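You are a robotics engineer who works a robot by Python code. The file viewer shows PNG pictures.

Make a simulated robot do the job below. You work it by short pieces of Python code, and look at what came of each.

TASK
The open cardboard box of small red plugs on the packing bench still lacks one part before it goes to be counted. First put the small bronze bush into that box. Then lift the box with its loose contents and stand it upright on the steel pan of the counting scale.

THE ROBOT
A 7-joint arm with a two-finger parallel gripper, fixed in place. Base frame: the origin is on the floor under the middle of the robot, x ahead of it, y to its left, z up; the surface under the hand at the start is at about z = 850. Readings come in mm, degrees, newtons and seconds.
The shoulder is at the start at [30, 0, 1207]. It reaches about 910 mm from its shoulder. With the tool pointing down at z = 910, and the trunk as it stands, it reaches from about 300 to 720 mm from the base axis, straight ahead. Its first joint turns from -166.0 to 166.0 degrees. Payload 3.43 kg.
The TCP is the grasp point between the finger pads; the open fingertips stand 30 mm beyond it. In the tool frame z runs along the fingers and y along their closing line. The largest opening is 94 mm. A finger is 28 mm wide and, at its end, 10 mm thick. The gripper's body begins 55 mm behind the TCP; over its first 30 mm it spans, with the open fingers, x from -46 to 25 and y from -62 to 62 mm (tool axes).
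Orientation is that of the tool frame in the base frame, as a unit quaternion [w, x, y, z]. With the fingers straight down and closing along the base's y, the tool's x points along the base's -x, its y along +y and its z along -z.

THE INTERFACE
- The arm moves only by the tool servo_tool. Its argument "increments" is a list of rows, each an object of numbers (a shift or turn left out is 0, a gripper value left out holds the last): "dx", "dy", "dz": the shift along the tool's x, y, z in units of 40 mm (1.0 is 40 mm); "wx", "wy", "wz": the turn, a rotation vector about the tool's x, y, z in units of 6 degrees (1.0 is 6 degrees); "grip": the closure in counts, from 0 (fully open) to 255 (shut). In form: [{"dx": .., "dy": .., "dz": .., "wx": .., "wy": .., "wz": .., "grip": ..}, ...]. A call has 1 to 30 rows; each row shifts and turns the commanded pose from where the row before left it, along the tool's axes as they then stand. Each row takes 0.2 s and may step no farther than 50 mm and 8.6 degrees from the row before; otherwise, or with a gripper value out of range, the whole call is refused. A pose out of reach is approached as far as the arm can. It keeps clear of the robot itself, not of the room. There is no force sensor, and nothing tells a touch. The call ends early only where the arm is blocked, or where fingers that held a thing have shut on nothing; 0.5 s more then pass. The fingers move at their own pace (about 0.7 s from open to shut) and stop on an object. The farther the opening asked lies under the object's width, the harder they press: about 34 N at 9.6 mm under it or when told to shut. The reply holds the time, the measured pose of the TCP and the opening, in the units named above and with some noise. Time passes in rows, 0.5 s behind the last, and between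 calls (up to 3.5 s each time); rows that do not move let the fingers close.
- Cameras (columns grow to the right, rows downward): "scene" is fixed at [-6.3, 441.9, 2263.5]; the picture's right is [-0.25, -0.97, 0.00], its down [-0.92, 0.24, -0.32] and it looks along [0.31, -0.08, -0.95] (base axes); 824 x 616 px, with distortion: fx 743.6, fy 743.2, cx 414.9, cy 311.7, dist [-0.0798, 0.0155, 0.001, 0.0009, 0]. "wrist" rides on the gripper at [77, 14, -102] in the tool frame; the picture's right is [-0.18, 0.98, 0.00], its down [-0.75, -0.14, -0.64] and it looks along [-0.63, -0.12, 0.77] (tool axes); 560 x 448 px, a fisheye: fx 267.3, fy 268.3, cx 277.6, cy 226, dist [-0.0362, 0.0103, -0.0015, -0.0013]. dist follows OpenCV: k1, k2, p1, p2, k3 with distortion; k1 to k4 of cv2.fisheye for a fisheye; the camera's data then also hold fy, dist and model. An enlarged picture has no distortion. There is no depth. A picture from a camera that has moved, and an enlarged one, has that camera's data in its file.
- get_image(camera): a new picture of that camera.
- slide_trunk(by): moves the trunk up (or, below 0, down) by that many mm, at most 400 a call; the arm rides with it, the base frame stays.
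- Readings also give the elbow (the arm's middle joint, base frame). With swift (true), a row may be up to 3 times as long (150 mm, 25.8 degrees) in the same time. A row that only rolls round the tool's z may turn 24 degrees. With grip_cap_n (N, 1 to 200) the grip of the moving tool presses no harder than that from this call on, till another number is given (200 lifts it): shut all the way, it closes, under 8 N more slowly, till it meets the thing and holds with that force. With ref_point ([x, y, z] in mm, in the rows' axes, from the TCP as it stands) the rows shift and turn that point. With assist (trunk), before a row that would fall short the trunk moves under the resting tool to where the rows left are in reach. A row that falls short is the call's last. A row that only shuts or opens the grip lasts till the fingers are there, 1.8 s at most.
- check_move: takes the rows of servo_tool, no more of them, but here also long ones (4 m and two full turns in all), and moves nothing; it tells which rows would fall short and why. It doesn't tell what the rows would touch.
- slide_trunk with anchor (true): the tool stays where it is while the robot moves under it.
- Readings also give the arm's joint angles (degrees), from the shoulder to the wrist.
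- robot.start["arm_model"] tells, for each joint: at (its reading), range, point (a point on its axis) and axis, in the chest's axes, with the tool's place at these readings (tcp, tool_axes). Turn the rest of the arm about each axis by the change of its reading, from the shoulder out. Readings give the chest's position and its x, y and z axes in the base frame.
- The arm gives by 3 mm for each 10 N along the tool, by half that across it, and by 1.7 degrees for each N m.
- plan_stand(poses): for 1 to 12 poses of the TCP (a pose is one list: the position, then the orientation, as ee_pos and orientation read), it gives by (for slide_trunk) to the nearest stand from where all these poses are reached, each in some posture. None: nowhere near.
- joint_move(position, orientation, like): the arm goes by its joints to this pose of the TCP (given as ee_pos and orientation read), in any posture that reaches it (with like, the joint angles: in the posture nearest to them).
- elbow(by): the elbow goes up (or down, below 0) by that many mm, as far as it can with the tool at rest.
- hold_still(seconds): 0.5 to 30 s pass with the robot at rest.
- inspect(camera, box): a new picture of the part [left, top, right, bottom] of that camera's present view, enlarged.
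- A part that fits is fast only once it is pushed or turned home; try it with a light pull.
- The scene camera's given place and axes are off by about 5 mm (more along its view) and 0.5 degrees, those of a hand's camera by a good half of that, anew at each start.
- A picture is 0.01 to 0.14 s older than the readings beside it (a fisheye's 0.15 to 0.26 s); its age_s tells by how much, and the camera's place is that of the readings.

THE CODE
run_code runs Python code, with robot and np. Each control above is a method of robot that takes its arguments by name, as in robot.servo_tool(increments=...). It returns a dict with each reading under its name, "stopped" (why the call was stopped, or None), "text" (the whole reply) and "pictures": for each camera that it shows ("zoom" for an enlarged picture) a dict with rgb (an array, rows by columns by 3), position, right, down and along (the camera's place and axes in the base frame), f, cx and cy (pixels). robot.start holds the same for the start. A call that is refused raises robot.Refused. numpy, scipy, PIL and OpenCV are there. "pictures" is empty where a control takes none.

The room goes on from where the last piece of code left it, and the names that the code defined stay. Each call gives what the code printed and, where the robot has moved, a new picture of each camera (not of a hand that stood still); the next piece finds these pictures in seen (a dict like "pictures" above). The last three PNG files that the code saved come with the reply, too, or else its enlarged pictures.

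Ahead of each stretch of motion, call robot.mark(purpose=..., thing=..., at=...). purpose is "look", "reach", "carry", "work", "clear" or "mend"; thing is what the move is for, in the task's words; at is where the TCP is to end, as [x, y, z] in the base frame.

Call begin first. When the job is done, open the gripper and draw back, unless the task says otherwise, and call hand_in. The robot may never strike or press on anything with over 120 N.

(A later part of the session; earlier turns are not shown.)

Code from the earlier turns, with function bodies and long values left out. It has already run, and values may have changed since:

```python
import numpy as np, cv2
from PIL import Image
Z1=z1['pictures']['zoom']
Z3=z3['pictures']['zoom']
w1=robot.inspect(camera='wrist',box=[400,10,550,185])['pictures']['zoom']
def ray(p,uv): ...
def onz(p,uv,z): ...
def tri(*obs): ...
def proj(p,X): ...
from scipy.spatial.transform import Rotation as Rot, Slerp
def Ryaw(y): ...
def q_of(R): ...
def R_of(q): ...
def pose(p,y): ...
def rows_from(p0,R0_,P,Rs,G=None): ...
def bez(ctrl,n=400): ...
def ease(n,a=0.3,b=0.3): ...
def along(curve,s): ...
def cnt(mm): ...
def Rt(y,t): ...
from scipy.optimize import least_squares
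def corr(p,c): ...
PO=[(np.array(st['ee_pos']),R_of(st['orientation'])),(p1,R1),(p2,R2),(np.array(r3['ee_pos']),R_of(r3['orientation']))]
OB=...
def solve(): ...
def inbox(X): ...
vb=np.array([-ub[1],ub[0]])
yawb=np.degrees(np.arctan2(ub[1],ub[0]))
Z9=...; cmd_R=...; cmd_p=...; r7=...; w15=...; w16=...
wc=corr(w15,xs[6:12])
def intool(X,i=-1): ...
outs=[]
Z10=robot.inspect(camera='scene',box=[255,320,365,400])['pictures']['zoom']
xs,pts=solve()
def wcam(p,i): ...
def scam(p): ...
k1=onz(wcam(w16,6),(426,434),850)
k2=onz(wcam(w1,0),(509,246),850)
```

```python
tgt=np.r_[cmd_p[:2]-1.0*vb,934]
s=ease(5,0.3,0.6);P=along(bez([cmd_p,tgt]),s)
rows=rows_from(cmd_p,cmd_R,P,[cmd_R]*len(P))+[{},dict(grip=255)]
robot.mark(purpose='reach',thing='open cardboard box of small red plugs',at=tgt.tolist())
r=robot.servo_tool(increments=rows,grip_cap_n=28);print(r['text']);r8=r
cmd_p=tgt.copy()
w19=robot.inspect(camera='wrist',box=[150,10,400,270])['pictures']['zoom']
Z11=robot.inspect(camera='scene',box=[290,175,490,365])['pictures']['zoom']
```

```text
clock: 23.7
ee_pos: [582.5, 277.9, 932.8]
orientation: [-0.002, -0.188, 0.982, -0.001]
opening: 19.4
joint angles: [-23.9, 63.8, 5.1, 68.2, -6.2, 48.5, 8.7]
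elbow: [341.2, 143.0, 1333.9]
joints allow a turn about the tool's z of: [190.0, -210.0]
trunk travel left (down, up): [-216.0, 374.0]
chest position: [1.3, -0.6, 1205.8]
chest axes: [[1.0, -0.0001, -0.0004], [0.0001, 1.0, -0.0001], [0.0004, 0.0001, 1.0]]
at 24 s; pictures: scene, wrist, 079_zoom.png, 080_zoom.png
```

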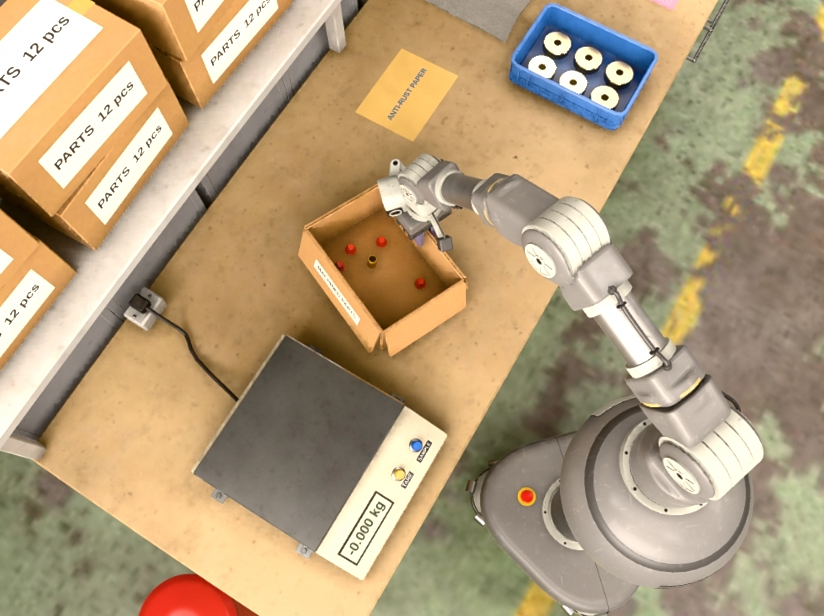

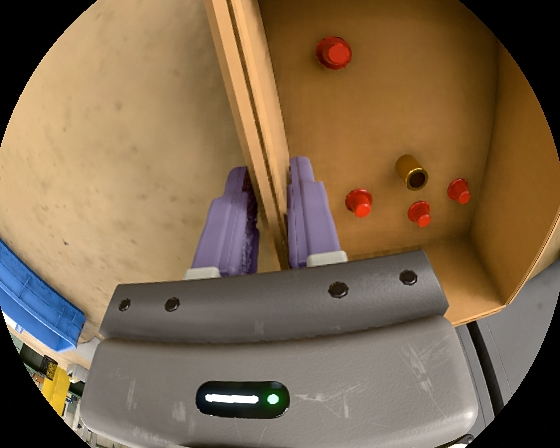

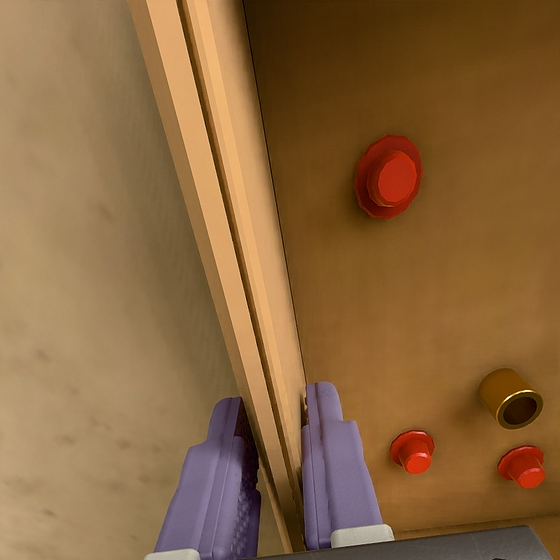

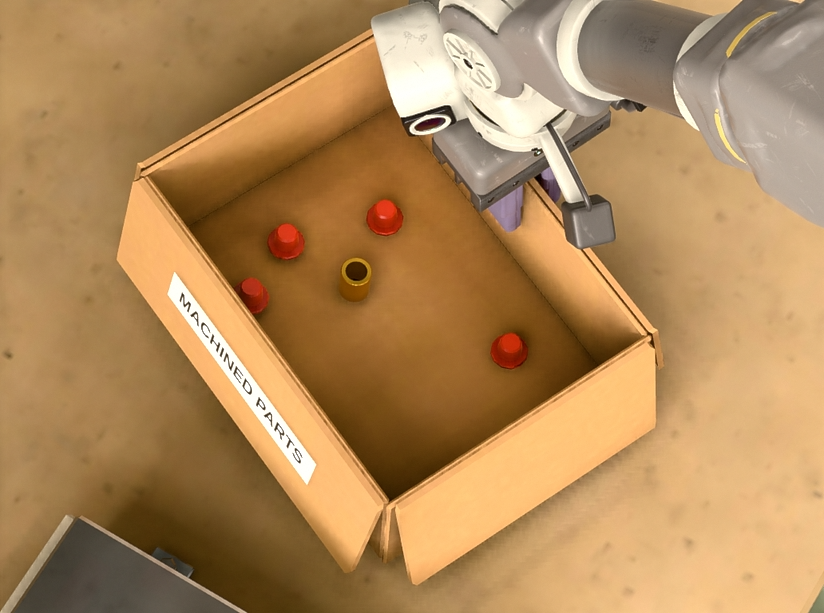

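```python
C=np.array([pts[k] for k in ('cA','cB','cC','cD')]);bc=C.mean(0)
Rb0=Rot.from_euler('z',yawb,degrees=True);pb0=np.r_[bc[:2],849.0]
BM={k:Rb0.inv().apply(pts[k]-pb0) for k in ('cA','cB','cC','cD','f1','f2','f3','p1','p2','p3','p4','bush2')}
BM['f4']=Rb0.inv().apply(onz(scam(Z9),(128,268),867)-pb0);BM['f5']=Rb0.inv().apply(onz(scam(Z9),(358,576),867)-pb0)
print(BM)
def wc0(p): return corr(p,xs[6:12])
def fitbox(obs,p0,R0_):
    def f(x):
        R=R0_*Rot.from_rotvec(np.radians(x[3:]));res=[]
        for cam,k,uv in obs:
            o,d=ray(cam,uv);res.append(np.cross(d,p0+x[:3]+R.apply(BM[k])-o))
        return np.concatenate(res)
    so=least_squares(f,np.zeros(6),loss='soft_l1');x=so.x
    R=R0_*Rot.from_rotvec(np.radians(x[3:]))
    print('box',p0+x[:3],'yaw,pitch,roll',R.as_euler('ZYX',degrees=True),'res',np.linalg.norm(so.fun.reshape(-1,3),axis=1))
    return p0+x[:3],R
sc=scam(Z11);wc=wc0(w19)
pb,Rb=fitbox([(sc,'cB',(143,178)),(sc,'cC',(388,503)),(sc,'cD',(648,337)),(sc,'f1',(656,427)),(sc,'f2',(414,584)),(sc,'f3',(663,365)),(sc,'f4',(117,260)),(sc,'f5',(346,573)),
  (sc,'bush2',(356,271)),(sc,'p4',(511,343)),(sc,'p1',(385,208)),(sc,'p2',(287,232)),(wc,'p4',(396,179)),(wc,'bush2',(520,410)),(wc,'p1',(418,463)),(wc,'p2',(531,478))],pb0,Rb0)
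```

```text
{'cA': array([127.7, -93.4,  98.2]), 'cB': array([127.1,  93.2,  97.7]), 'cC': array([-127.4,   93.4,   99.1]), 'cD': array([-127.4,  -93.2,  100.6]), 'f1': array([-154.1,  -91.7,   19.1]), 'f2': array([-154.8,   90.8,   17.9]), 'f3': array([-126.2, -120.3,   19.3]), 'p1': array([ 61.3, -40.8,  15.4]), 'p2': array([80.5, 19.7, 15.4]), 'p3': array([60.1, 60.2, 15.9]), 'p4': array([-59.7, -50.2,  17.4]), 'bush2': array([30.5,  1.8, 26. ]), 'f4': array([124.7, 121.1,  18. ]), 'f5': array([-126.3,  119. ,   18. ])}
box [543.  375.3 849. ] yaw,pitch,roll [21.5  0.1  5.2] res [1.4 1.  1.4 3.  0.2 0.7 1.2 1.5 2.5 1.  1.6 3.4 4.4 2.  0.2 1.3]
at 24 s; pictures: none, as the robot has not moved
```

```python
tgt=cmd_p+np.array([-8,6,112.])
s=ease(8,0.5,0.35);P=along(bez([cmd_p,cmd_p+[0,0,80],tgt]),s)
robot.mark(purpose='carry',thing='open cardboard box of small red plugs',at=[172,525,1010])
r=robot.servo_tool(increments=rows_from(cmd_p,cmd_R,P,[cmd_R]*len(P)));print(r['text']);r9=r
cmd_p=tgt.copy()
w20=robot.inspect(camera='wrist',box=[150,10,400,270])['pictures']['zoom']
w21=robot.inspect(camera='wrist',box=[340,130,540,330])['pictures']['zoom']
Z12=robot.inspect(camera='scene',box=[285,150,485,350])['pictures']['zoom']
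```

```text
clock: 25.9
ee_pos: [574.8, 282.4, 1045.4]
orientation: [-0.001, -0.187, 0.982, -0.004]
opening: 19.3
joint angles: [-23.5, 52.4, 7.4, 70.4, -7.3, 57.8, 10.3]
elbow: [315.8, 128.1, 1401.7]
joints allow a turn about the tool's z of: [190.0, -210.0]
trunk travel left (down, up): [-216.0, 374.0]
chest position: [1.3, -0.4, 1206.1]
chest axes: [[1.0, 0.0, -0.0004], [0.0, 1.0, -0.0002], [0.0004, 0.0002, 1.0]]
at 26 s; pictures: scene, wrist, 083_zoom.png, 084_zoom.png, 085_zoom.png
```

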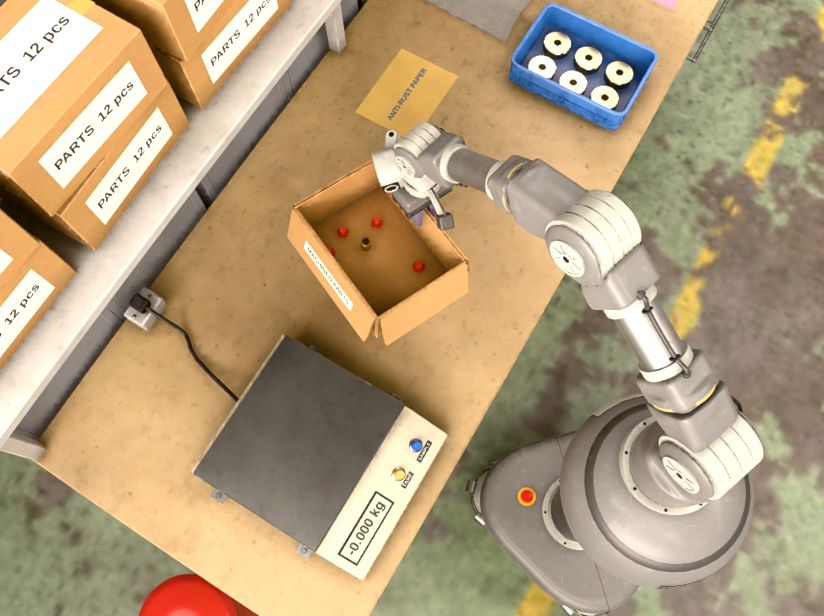

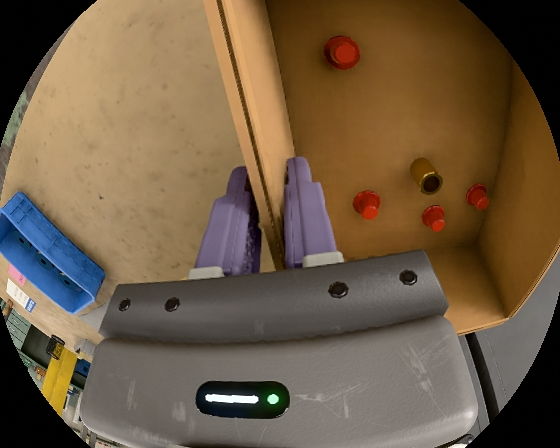

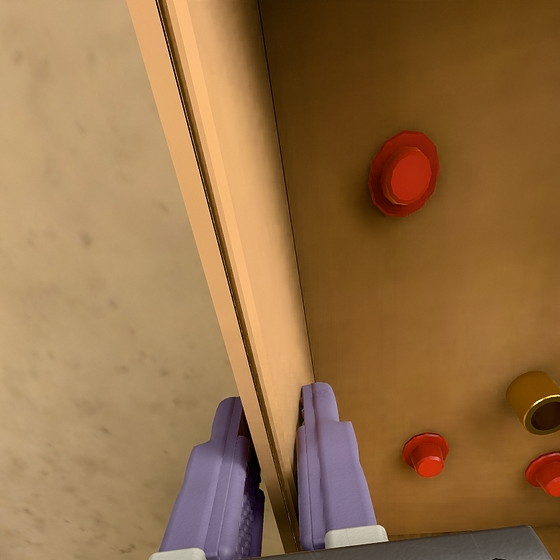

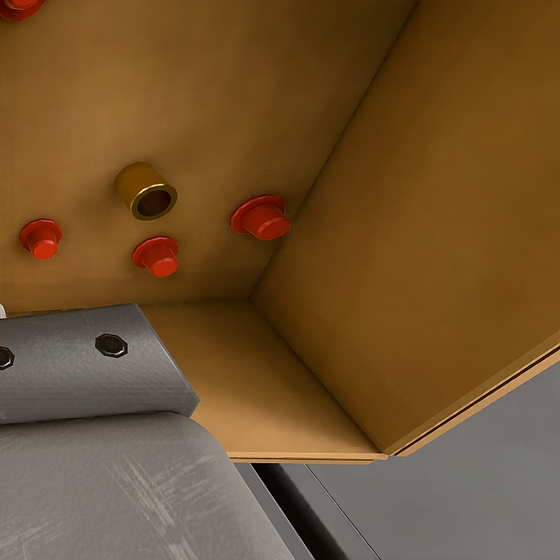

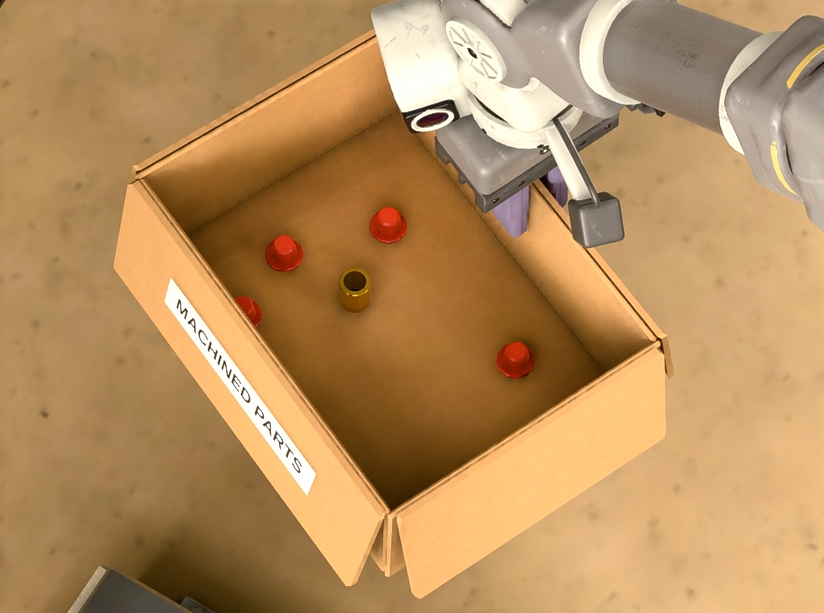

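```python
sc=scam(Z12);wa=wc0(w20);wb=wc0(w21)
pb,Rb=fitbox([(sc,'cB',(139,180)),(sc,'cC',(389,512)),(sc,'cD',(659,342)),(sc,'f1',(665,436)),(sc,'f2',(416,598)),(sc,'f3',(674,373)),(sc,'f4',(113,266)),(sc,'f5',(346,587)),
  (sc,'bush2',(355,282)),(sc,'p4',(517,351)),(sc,'p1',(388,216)),(sc,'p2',(285,244)),(wa,'p4',(411,176)),(wa,'bush2',(545,414)),(wa,'p1',(430,466)),(wb,'p2',(164,267)),(wb,'p3',(273,228)),(wb,'bush2',(154,203)),(wb,'cB',(388,455))],pb0+[-8,6,120],Rb0)
p9=np.array(r9['ee_pos']);R9=R_of(r9['orientation'])
tb=R9.inv().apply(pb-p9);Rtb=R9.inv()*Rb;print('box origin in tool',tb,R9.as_euler('ZYX',degrees=True))
print('bottom edges',pb+Rb.apply([[0,-95,0],[0,95,0]]))
```

```text
box [528.3 382.8 974.6] yaw,pitch,roll [21.7  1.1  5.9] res [1.6 0.2 1.8 0.8 0.8 1.7 3.2 1.5 3.3 2.  1.5 3.  2.3 1.2 0.4 2.7 4.8 1.2
 4. ]
box origin in tool [  6.1 111.   70. ] [-158.4   -0.2 -179.6]
bottom edges [[563.  294.9 964.8]
 [493.5 470.7 984.4]]
at 26 s; pictures: none, as the robot has not moved
```

```python
wr=wc0(w15)
# inner wall plane, from the picture with the box at rest
vin=np.mean([Rb0.inv().apply(onz(wr,uv,948.5)-pb0)[1] for uv in [(222.5,20),(257.5,200)]]);vfl=np.mean([Rb0.inv().apply(onz(wr,uv,852)-pb0)[1] for uv in [(239.5,20),(270.5,200),(302.5,380)]]);vfo=np.mean([Rb0.inv().apply(onz(wr,uv,949.5)-pb0)[1] for uv in [(188.5,20),(229.5,200),(270.5,380)]])
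print(vin,vfl,vfo)
for row in (20,200,360):
    line=w20['rgb'][row].astype(float).mean(1);d=np.abs(np.diff(line));print(row,[(i,int(d[i])) for i in range(110,330) if d[i]>5 and d[i]>=d[i-2:i+3].max()])
def fitbox2(obs,lines,p0,R0_):
    def f(x):
        R=R0_*Rot.from_rotvec(np.radians(x[3:]));res=[]
        for cam,k,uv,w in obs:
            o,d=ray(cam,uv);res.append(w*np.cross(d,p0+x[:3]+R.apply(BM[k])-o))
        for cam,a,dr,uv in lines:
            o,d=ray(cam,uv);n=np.cross(d,R.apply(dr));res.append([n@(p0+x[:3]+R.apply(a)-o)/np.linalg.norm(n)])
        return np.concatenate(res)
    so=least_squares(f,np.zeros(6),loss='soft_l1');x=so.x
    R=R0_*Rot.from_rotvec(np.radians(x[3:]))
    print('box',p0+x[:3],'yaw,pitch,roll',R.as_euler('ZYX',degrees=True),'res',np.linalg.norm(so.fun[:3*len(obs)].reshape(-1,3),axis=1),so.fun[3*len(obs):])
    return p0+x[:3],R
BM['flB']=np.array([125.5,91.3,3])
so_=[(sc,'cB',(139,180),.5),(sc,'cC',(389,512),.5),(sc,'cD',(659,342),.5),(sc,'f1',(665,436),.5),(sc,'f2',(416,598),.5),(sc,'f3',(674,373),.5),(sc,'f4',(113,266),.5),(sc,'f5',(346,587),.5)]
wo_=[(wb,'cB',(388,455),.5),(wb,'flB',(250,297),.5)]
X=[1,0,0]
li=[(wa,[0,vfl,3],X,(261,20)),(wa,[0,vfl,3],X,(311,360)),(wa,[0,vfo,100.5],X,(132.5,20)),(wa,[0,vfo,100.5],X,(229,360)),(wb,[0,91.3,3],X,(419,0)),(wb,[0,91.3,99.5],X,(560,334))]
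fitbox2(so_,[],pb,Rb);fitbox2(wo_,li,pb,Rb);pb2,Rb2=fitbox2(so_+wo_,li,pb,Rb)
```

```text
-91.85751205402863 -92.03997396722211 -99.84499891294149
20 [(131, 18), (159, 118), (166, 39), (170, 71), (177, 21), (190, 15), (234, 5), (237, 9), (259, 20)]
200 [(183, 18), (206, 128), (211, 31), (214, 77), (220, 19), (231, 7), (273, 6), (277, 8), (286, 40)]
360 [(229, 32), (247, 123), (253, 61), (258, 23), (303, 9), (306, 8), (310, 53)]
box [530.2 381.3 973.3] yaw,pitch,roll [21.2  0.4  5.1] res [1.  0.5 0.5 0.4 0.2 0.7 0.3 0.7] []
box [529.9 381.4 967.9] yaw,pitch,roll [21.3 -0.3  5.4] res [0.4 0.1] [-0.1 -0.2  0.1  0.1  0.3 -0.4]
box [531.5 381.9 968.7] yaw,pitch,roll [21.4  0.2  5.1] res [0.3 0.9 0.9 0.7 0.3 1.  0.9 0.7 0.8 0.5] [ 0.3  0.   0.4  0.3 -0.  -0.5]
at 26 s; pictures: none, as the robot has not moved
```

```python
pb=np.array([530.7,381.6,968.7]);Rb=Rot.from_euler('ZYX',[21.4,0.0,5.2],degrees=True)
tb=R9.inv().apply(pb-p9);Rtb=R9.inv()*Rb            # box in the measured tool frame
tbc=cmd_R.inv().apply(pb-cmd_p);Rtbc=cmd_R.inv()*Rb  # box in the commanded tool frame
goal=np.array([243.5,599,962]);Rgoal=Rot.from_euler('z',-45,degrees=True)
s=ease(20,0.3,0.35)
PB=along(bez([pb,pb*.7+goal*.3+[0,0,22],pb*.1+goal*.9+[0,0,25],goal]),s)
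RB=Slerp([0,1],Rot.concatenate([Rb,Rgoal]))(s)
Rs=[R*Rtbc.inv() for R in RB];P=[p-R.apply(tbc) for p,R in zip(PB,Rs)]
rows=rows_from(cmd_p,cmd_R,P,Rs)
c=robot.check_move(increments=rows)['text'];print(c,P[-1],tb)
if 'every row' in c:
    robot.mark(purpose='carry',thing='open cardboard box of small red plugs',at=(P[-1]-[0,0,37]).tolist())
    r=robot.servo_tool(increments=rows);print(r['text']);r10=r
    cmd_p=P[-1].copy();cmd_R=Rs[-1]
    Z13=robot.inspect(camera='scene',box=[170,320,470,600])['pictures']['zoom']
```

```text
every row is in reach [ 176.   523.9 1048.8] [  4.3 109.   75.9]
clock: 30.3
ee_pos: [175.0, 523.0, 1050.6]
orientation: [-0.022, 0.378, 0.924, -0.041]
opening: 19.3
joint angles: [-76.8, 43.9, -5.0, 86.6, 7.8, 54.3, 112.7]
elbow: [95.4, 272.2, 1443.8]
joints allow a turn about the tool's z of: [90.0, -330.0]
trunk travel left (down, up): [-216.0, 374.0]
chest position: [1.0, -0.4, 1206.1]
chest axes: [[1.0, 0.0, -0.0001], [0.0, 1.0, -0.0002], [0.0001, 0.0002, 1.0]]
at 30 s; pictures: scene, wrist, 089_zoom.png
```

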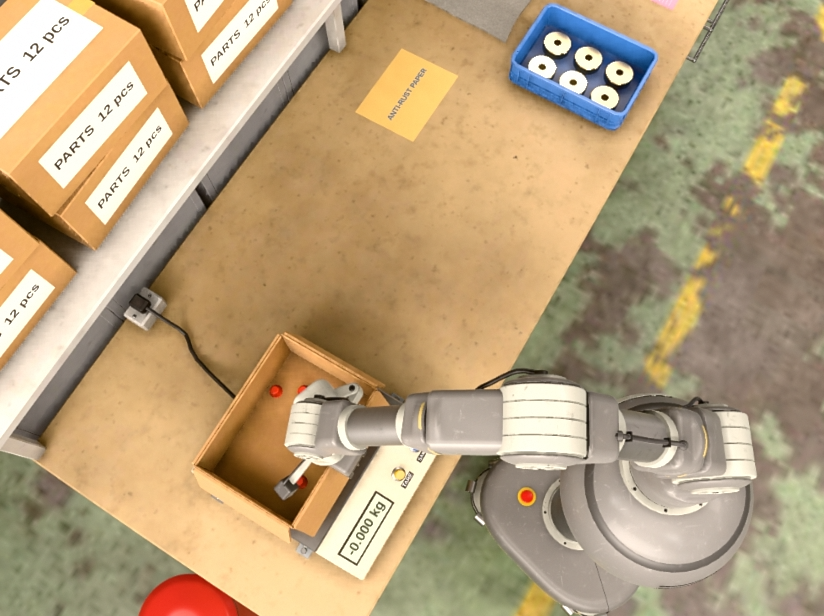

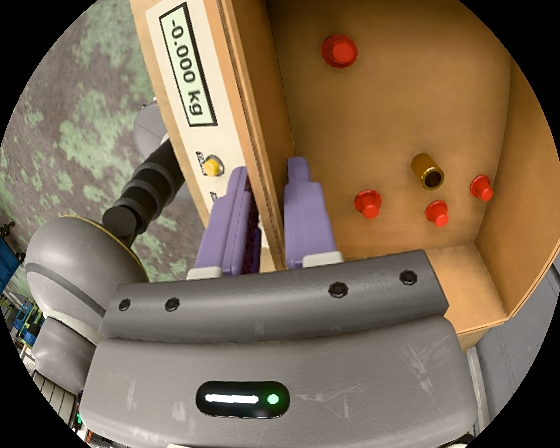

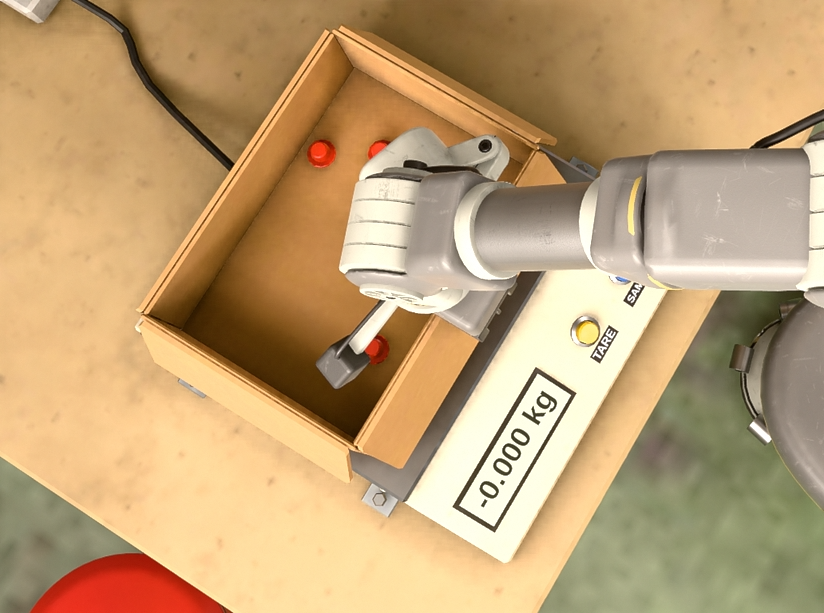

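```python
PO.append((np.array(r10['ee_pos']),R_of(r10['orientation'])))
w22=robot.inspect(camera='wrist',box=[140,0,270,190])['pictures']['zoom']
w23=robot.inspect(camera='wrist',box=[150,10,400,270])['pictures']['zoom']
w24=robot.inspect(camera='wrist',box=[340,130,540,330])['pictures']['zoom']
```

```text
at 30 s; pictures: 091_zoom.png, 092_zoom.png, 093_zoom.png
```

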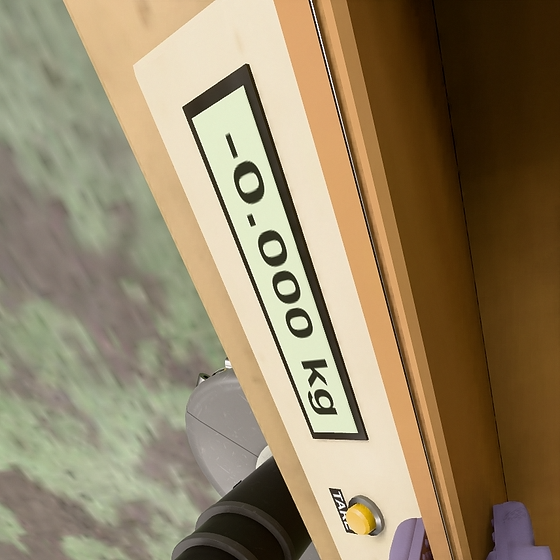

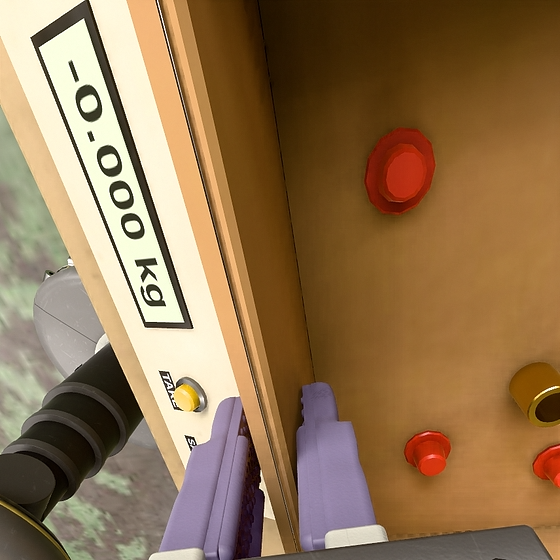

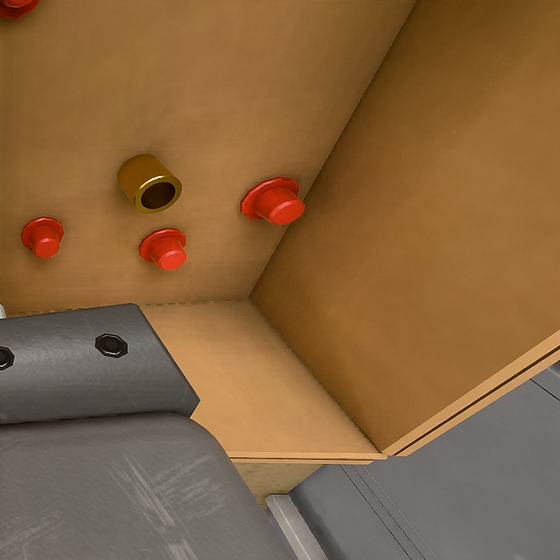

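```python
for k,a,b in [('d1',(453,507),(247,63)),('d2',(494,532),(182,108)),('d3',(576,393),(313,438)),('d4',(536,367),(369,440)),('cbody',(508,563),(134,66)),('tare',(588,331),(360,519))]:
    OB[k]=[(Z3,a,None),(w22,b,7)]
xs,pts=solve()
sc=scam(Z13)
print('predicted',PO[7][0]+PO[7][1].apply(tb),(PO[7][1]*Rtb).as_euler('ZYX',degrees=True))
pbn,Rbn=fitbox2([(sc,'cB',(333,33),.5),(sc,'cC',(143,313),.5),(sc,'cD',(355,446),.5),(sc,'cA',(537,148),.5),(sc,'f1',(350,483),.5),(sc,'f3',(403,468),.5)],[],goal,Rgoal)
for z in (920,930):
    Pn=np.array([onz(scam(Z3),uv,z) for uv in [(342,33),(598,182),(405,502),(141,332)]]);print(z,np.linalg.norm(Pn-np.roll(Pn,1,0),axis=1),Pn.mean(0))
print(onz(wcam(w16,6),(426,434),849),[onz(scam(Z10),(213,113),z) for z in (910,920,930)])
Z14=robot.inspect(camera='scene',box=[285,510,385,585])['pictures']['zoom']
Image.fromarray(Z14['rgb']).save('a.png')
Image.fromarray(Z3['rgb'][130:290,540:720]).resize((900,800),Image.LANCZOS).save('b.png')
```

```text
cost 28.633341645579147 scene [-2.88, 1.47, -3.0, -0.33, -0.2, -0.47] wrist [1.96, -0.66, 0.02, 0.01, 0.17, -0.02]
spot [738.5  30.9 849.1] [1.5 0.7 2.1]
bush0 [697.9  59.9 873.2] [1.4 0.6 2.3]
bush1 [775.7 115.7 874.4] [1.3 0.6 1.4]
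cA [694.8 329.  947.9] [1.8 1.1 2. ]
cB [625.1 501.7 947.3] [1.7 1.6 2.1]
cC [388.7 407.7 948.9] [1.4 1.6 2.7]
cD [457.9 234.4 950.7] [1.4 1.4 3. ]
f1 [432.4 225.9 869.2] [1.4 1.4 3.3]
f2 [364.3 395.  867.8] [1.4 1.6 2.9]
f3 [469.  209.6 869.4] [1.5 1.4 3.5]
p1 [613.4 353.  865.7] [1.8 0.7 3. ]
p2 [609.  416.2 865.2] [1.1 0.7 1.7]
p3 [575.1 446.3 865.8] [1.  0.8 1.7]
floorA [692.1 329.7 851.6] [3.6 1.3 4.7]
foot [413.6 541.9 877.4] [1.3 1.7 2.4]
p4 [504.9 299.4 867.1] [1.  0.7 2.5]
bush2 [569.3 381.1 875.9] [1.1 0.7 2. ]
d1 [ 29.9 575.8 915.2] [1.4 1.3 2.6]
d2 [  3.6 548.8 898.5] [1.5 1.3 2.5]
d3 [ 93.5 458.7 896.9] [1.2 1.2 2.4]
d4 [121.  485.5 914.1] [1.1 1.2 2.4]
cbody [-22.9 545.4 883.1] [2.1 1.7 4.2]
tare [138.2 437.1 909.6] [1.1 1.2 2.2]
predicted [242.6 599.  965. ] [-44.7   0.3   0.3]
box [238.9 599.6 965. ] yaw,pitch,roll [-44.2   1.1  -0.3] res [0.3 0.8 0.2 0.3 0.2 0.7] []
920 [300.  262.  301.8 261.5] [242.4 597.9 920. ]
930 [297.8 260.  299.6 259.6] [240.5 596.8 930. ]
[441.9 590.6 849. ] [array([448. , 589.8, 910. ]), array([444.7, 588.7, 920. ]), array([441.3, 587.6, 930. ])]
at 30 s; pictures: a.png, b.png
```

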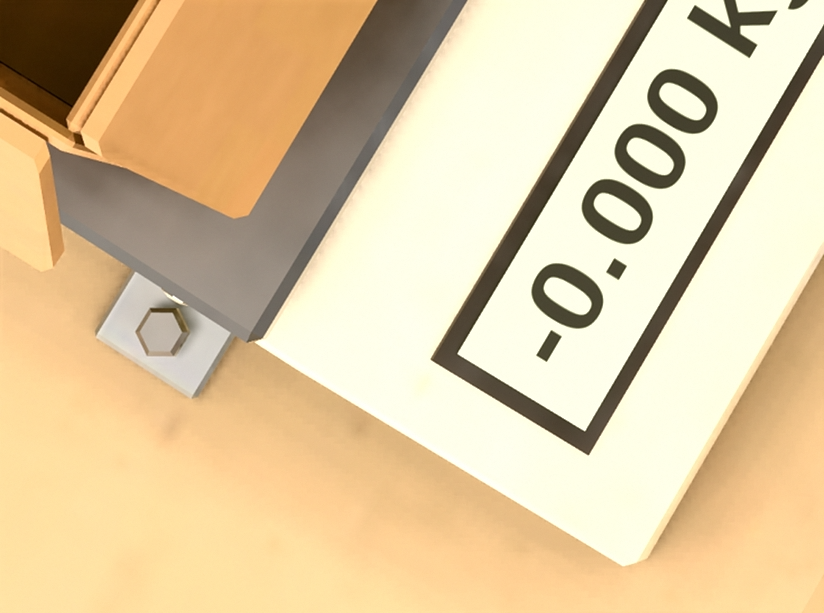

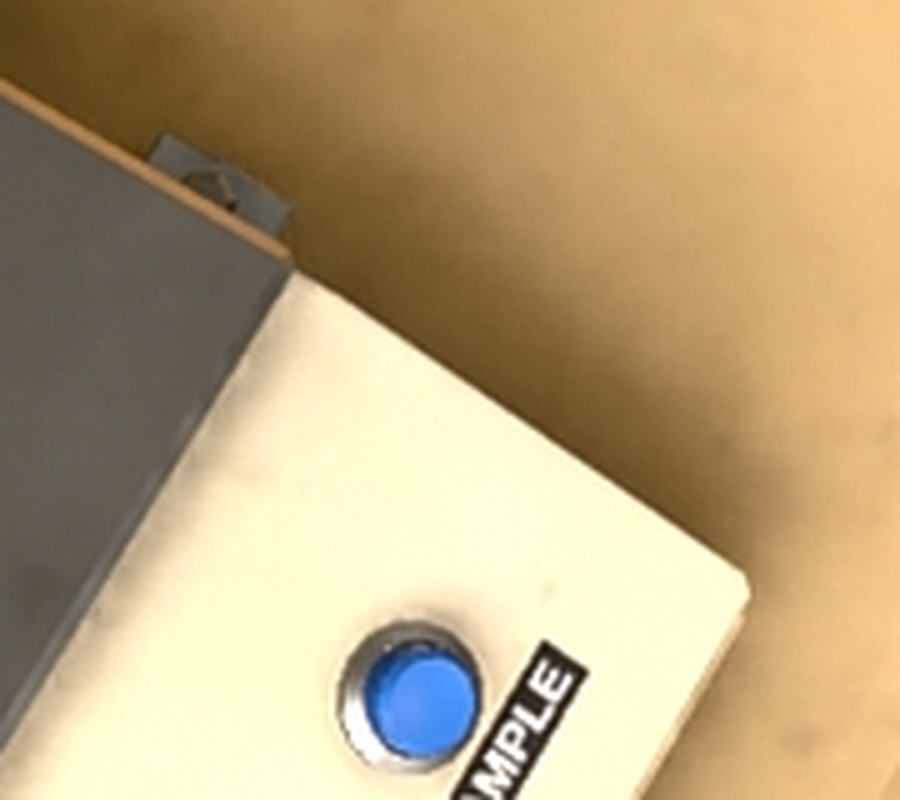

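```python
tgt=cmd_p+np.array([-1.5,-3.0,-26])
s=ease(5,0.25,0.65);P=along(bez([cmd_p,tgt+[0,0,14],tgt]),s)
robot.mark(purpose='carry',thing='open cardboard box of small red plugs',at=tgt.tolist())
r=robot.servo_tool(increments=rows_from(cmd_p,cmd_R,P,[cmd_R]*len(P)));print(r['text']);r11=r
cmd_p=tgt.copy()
w25=robot.inspect(camera='wrist',box=[150,10,400,270])['pictures']['zoom']
Z15=robot.inspect(camera='scene',box=[170,320,470,600])['pictures']['zoom']
```

```text
clock: 31.4
ee_pos: [171.8, 520.6, 1026.8]
orientation: [-0.018, 0.378, 0.925, -0.042]
opening: 19.3
joint angles: [-77.0, 45.8, -5.0, 87.8, 7.9, 51.3, 112.7]
elbow: [95.6, 280.4, 1437.3]
joints allow a turn about the tool's z of: [90.0, -330.0]
trunk travel left (down, up): [-216.0, 374.0]
chest position: [0.8, -0.5, 1206.1]
chest axes: [[1.0, 0.0, 0.0], [0.0, 1.0, -0.0001], [0.0, 0.0001, 1.0]]
at 31 s; pictures: scene, wrist, 096_zoom.png, 097_zoom.png
```

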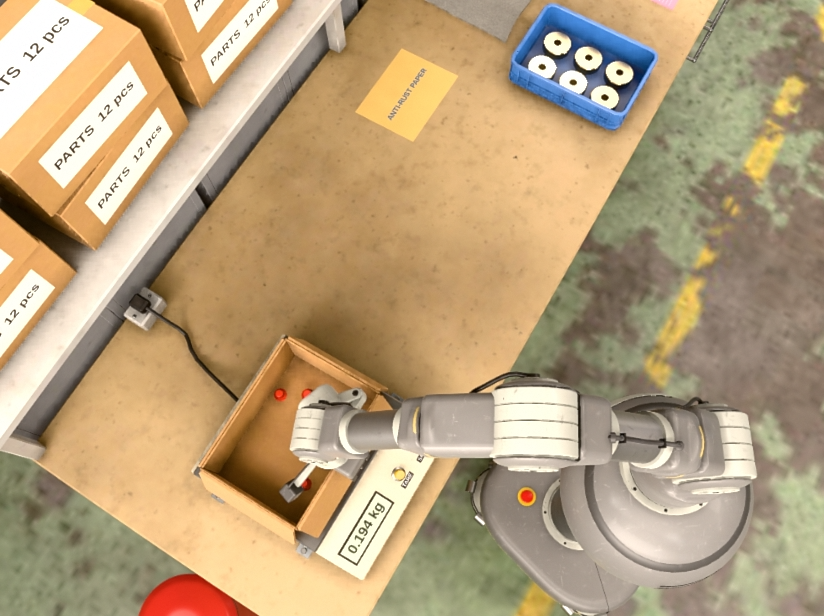

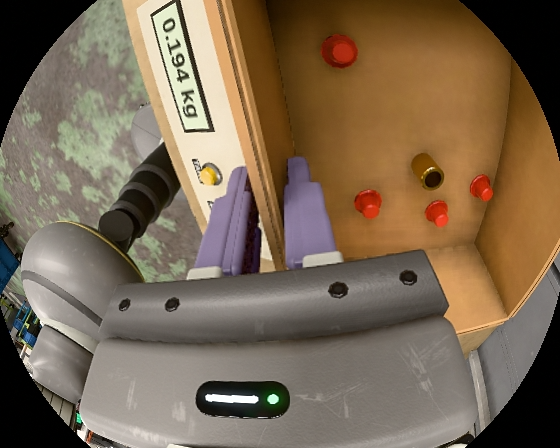

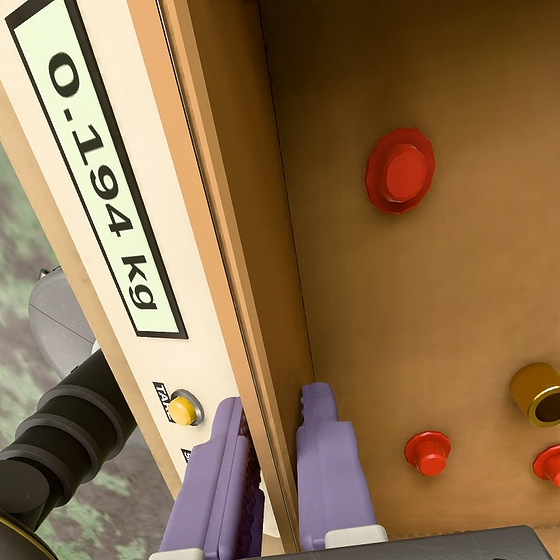

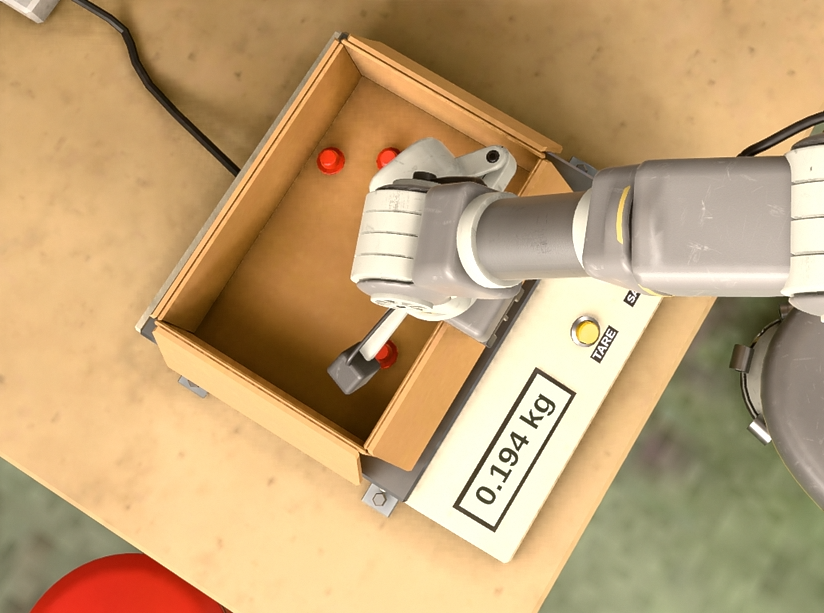

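```python
tgt=np.array([160,440,1175.])
s=ease(8,0.4,0.35);P=along(bez([cmd_p,cmd_p+[0,0,80],cmd_p+[0,0,135],tgt]),s)
Rs=Slerp([0,1],Rot.concatenate([cmd_R,Ryaw(-45)]))(np.clip((s-0.3)/0.7,0,1))
print(P-cmd_p)
rows=[dict(grip=int(cnt(56)))]+rows_from(cmd_p,cmd_R,P,Rs,[None]*3+[0]*5)
c=robot.check_move(increments=rows)['text'];print(c)
if 'every row' in c:
    robot.mark(purpose='clear',thing='open cardboard box of small red plugs',at=tgt.tolist())
    r=robot.servo_tool(increments=rows);print(r['text'])
    cmd_p=tgt.copy();cmd_R=Ryaw(-45)
    Z16=robot.inspect(camera='scene',box=[170,320,470,600])['pictures']['zoom']
    w26=robot.inspect(camera='wrist',box=[200,0,500,230])['pictures']['zoom']
```

```text
[[ -0.   -0.    8. ]
 [ -0.   -0.2  30.2]
 [ -0.3  -1.8  61.2]
 [ -1.4  -8.   93.8]
 [ -4.3 -23.9 122.8]
 [ -8.8 -49.4 141.8]
 [-12.9 -72.1 150.1]
 [-14.5 -80.9 152.2]]
every row is in reach
clock: 34.5
ee_pos: [158.1, 439.7, 1176.1]
orientation: [-0.002, 0.381, 0.924, 0.0]
opening: 93.9
joint angles: [-79.8, 19.9, -7.6, 104.1, 3.4, 56.2, 115.7]
elbow: [64.0, 156.8, 1537.4]
joints allow a turn about the tool's z of: [60.0, -340.0]
trunk travel left (down, up): [-216.0, 374.0]
chest position: [0.9, -0.6, 1206.1]
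chest axes: [[1.0, 0.0, -0.0001], [0.0, 1.0, -0.0001], [0.0001, 0.0001, 1.0]]
at 35 s; pictures: scene, wrist, 101_zoom.png, 102_zoom.png
```

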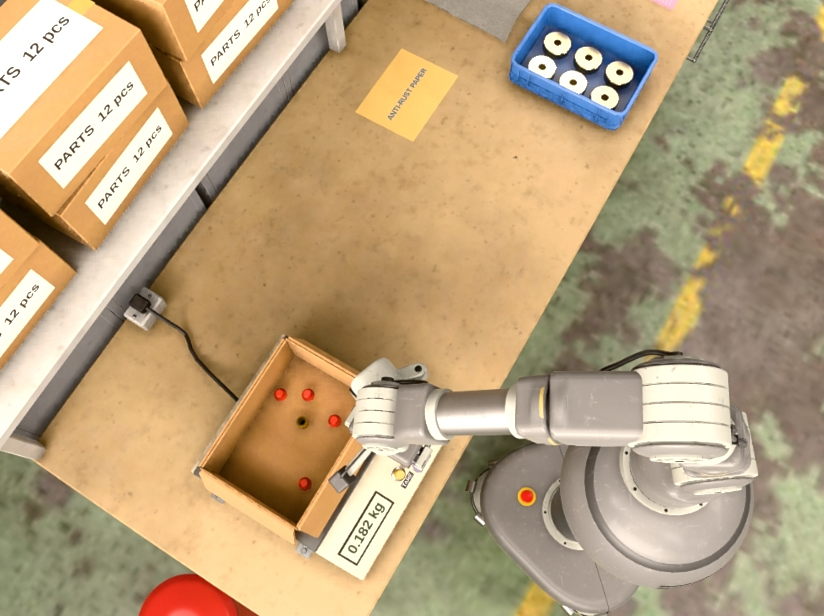

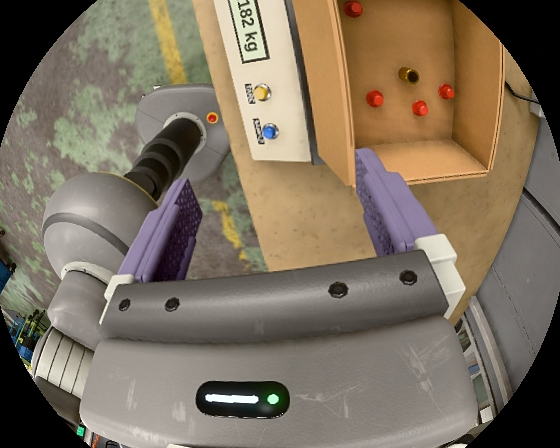

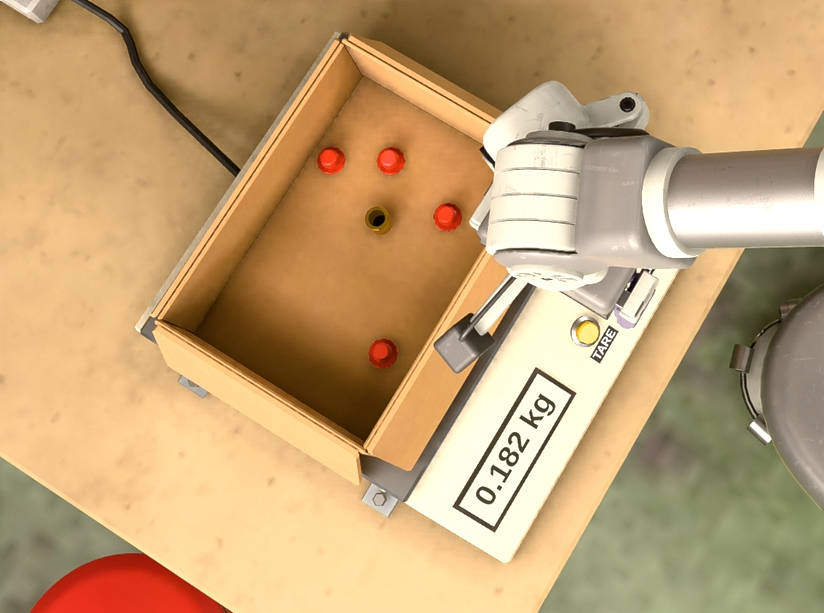

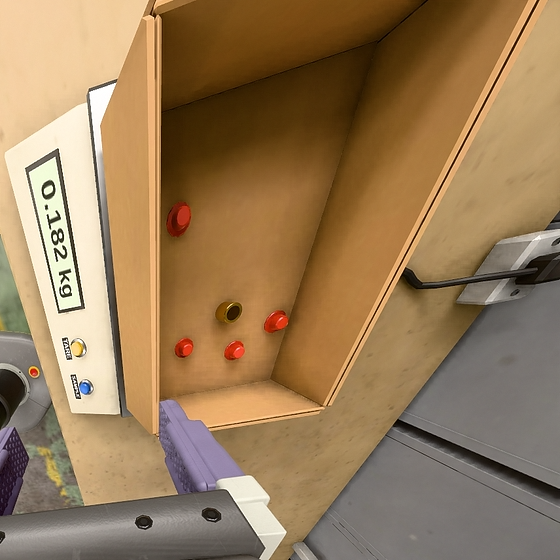

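Request:
hand_in()

```text
Handed in.
```

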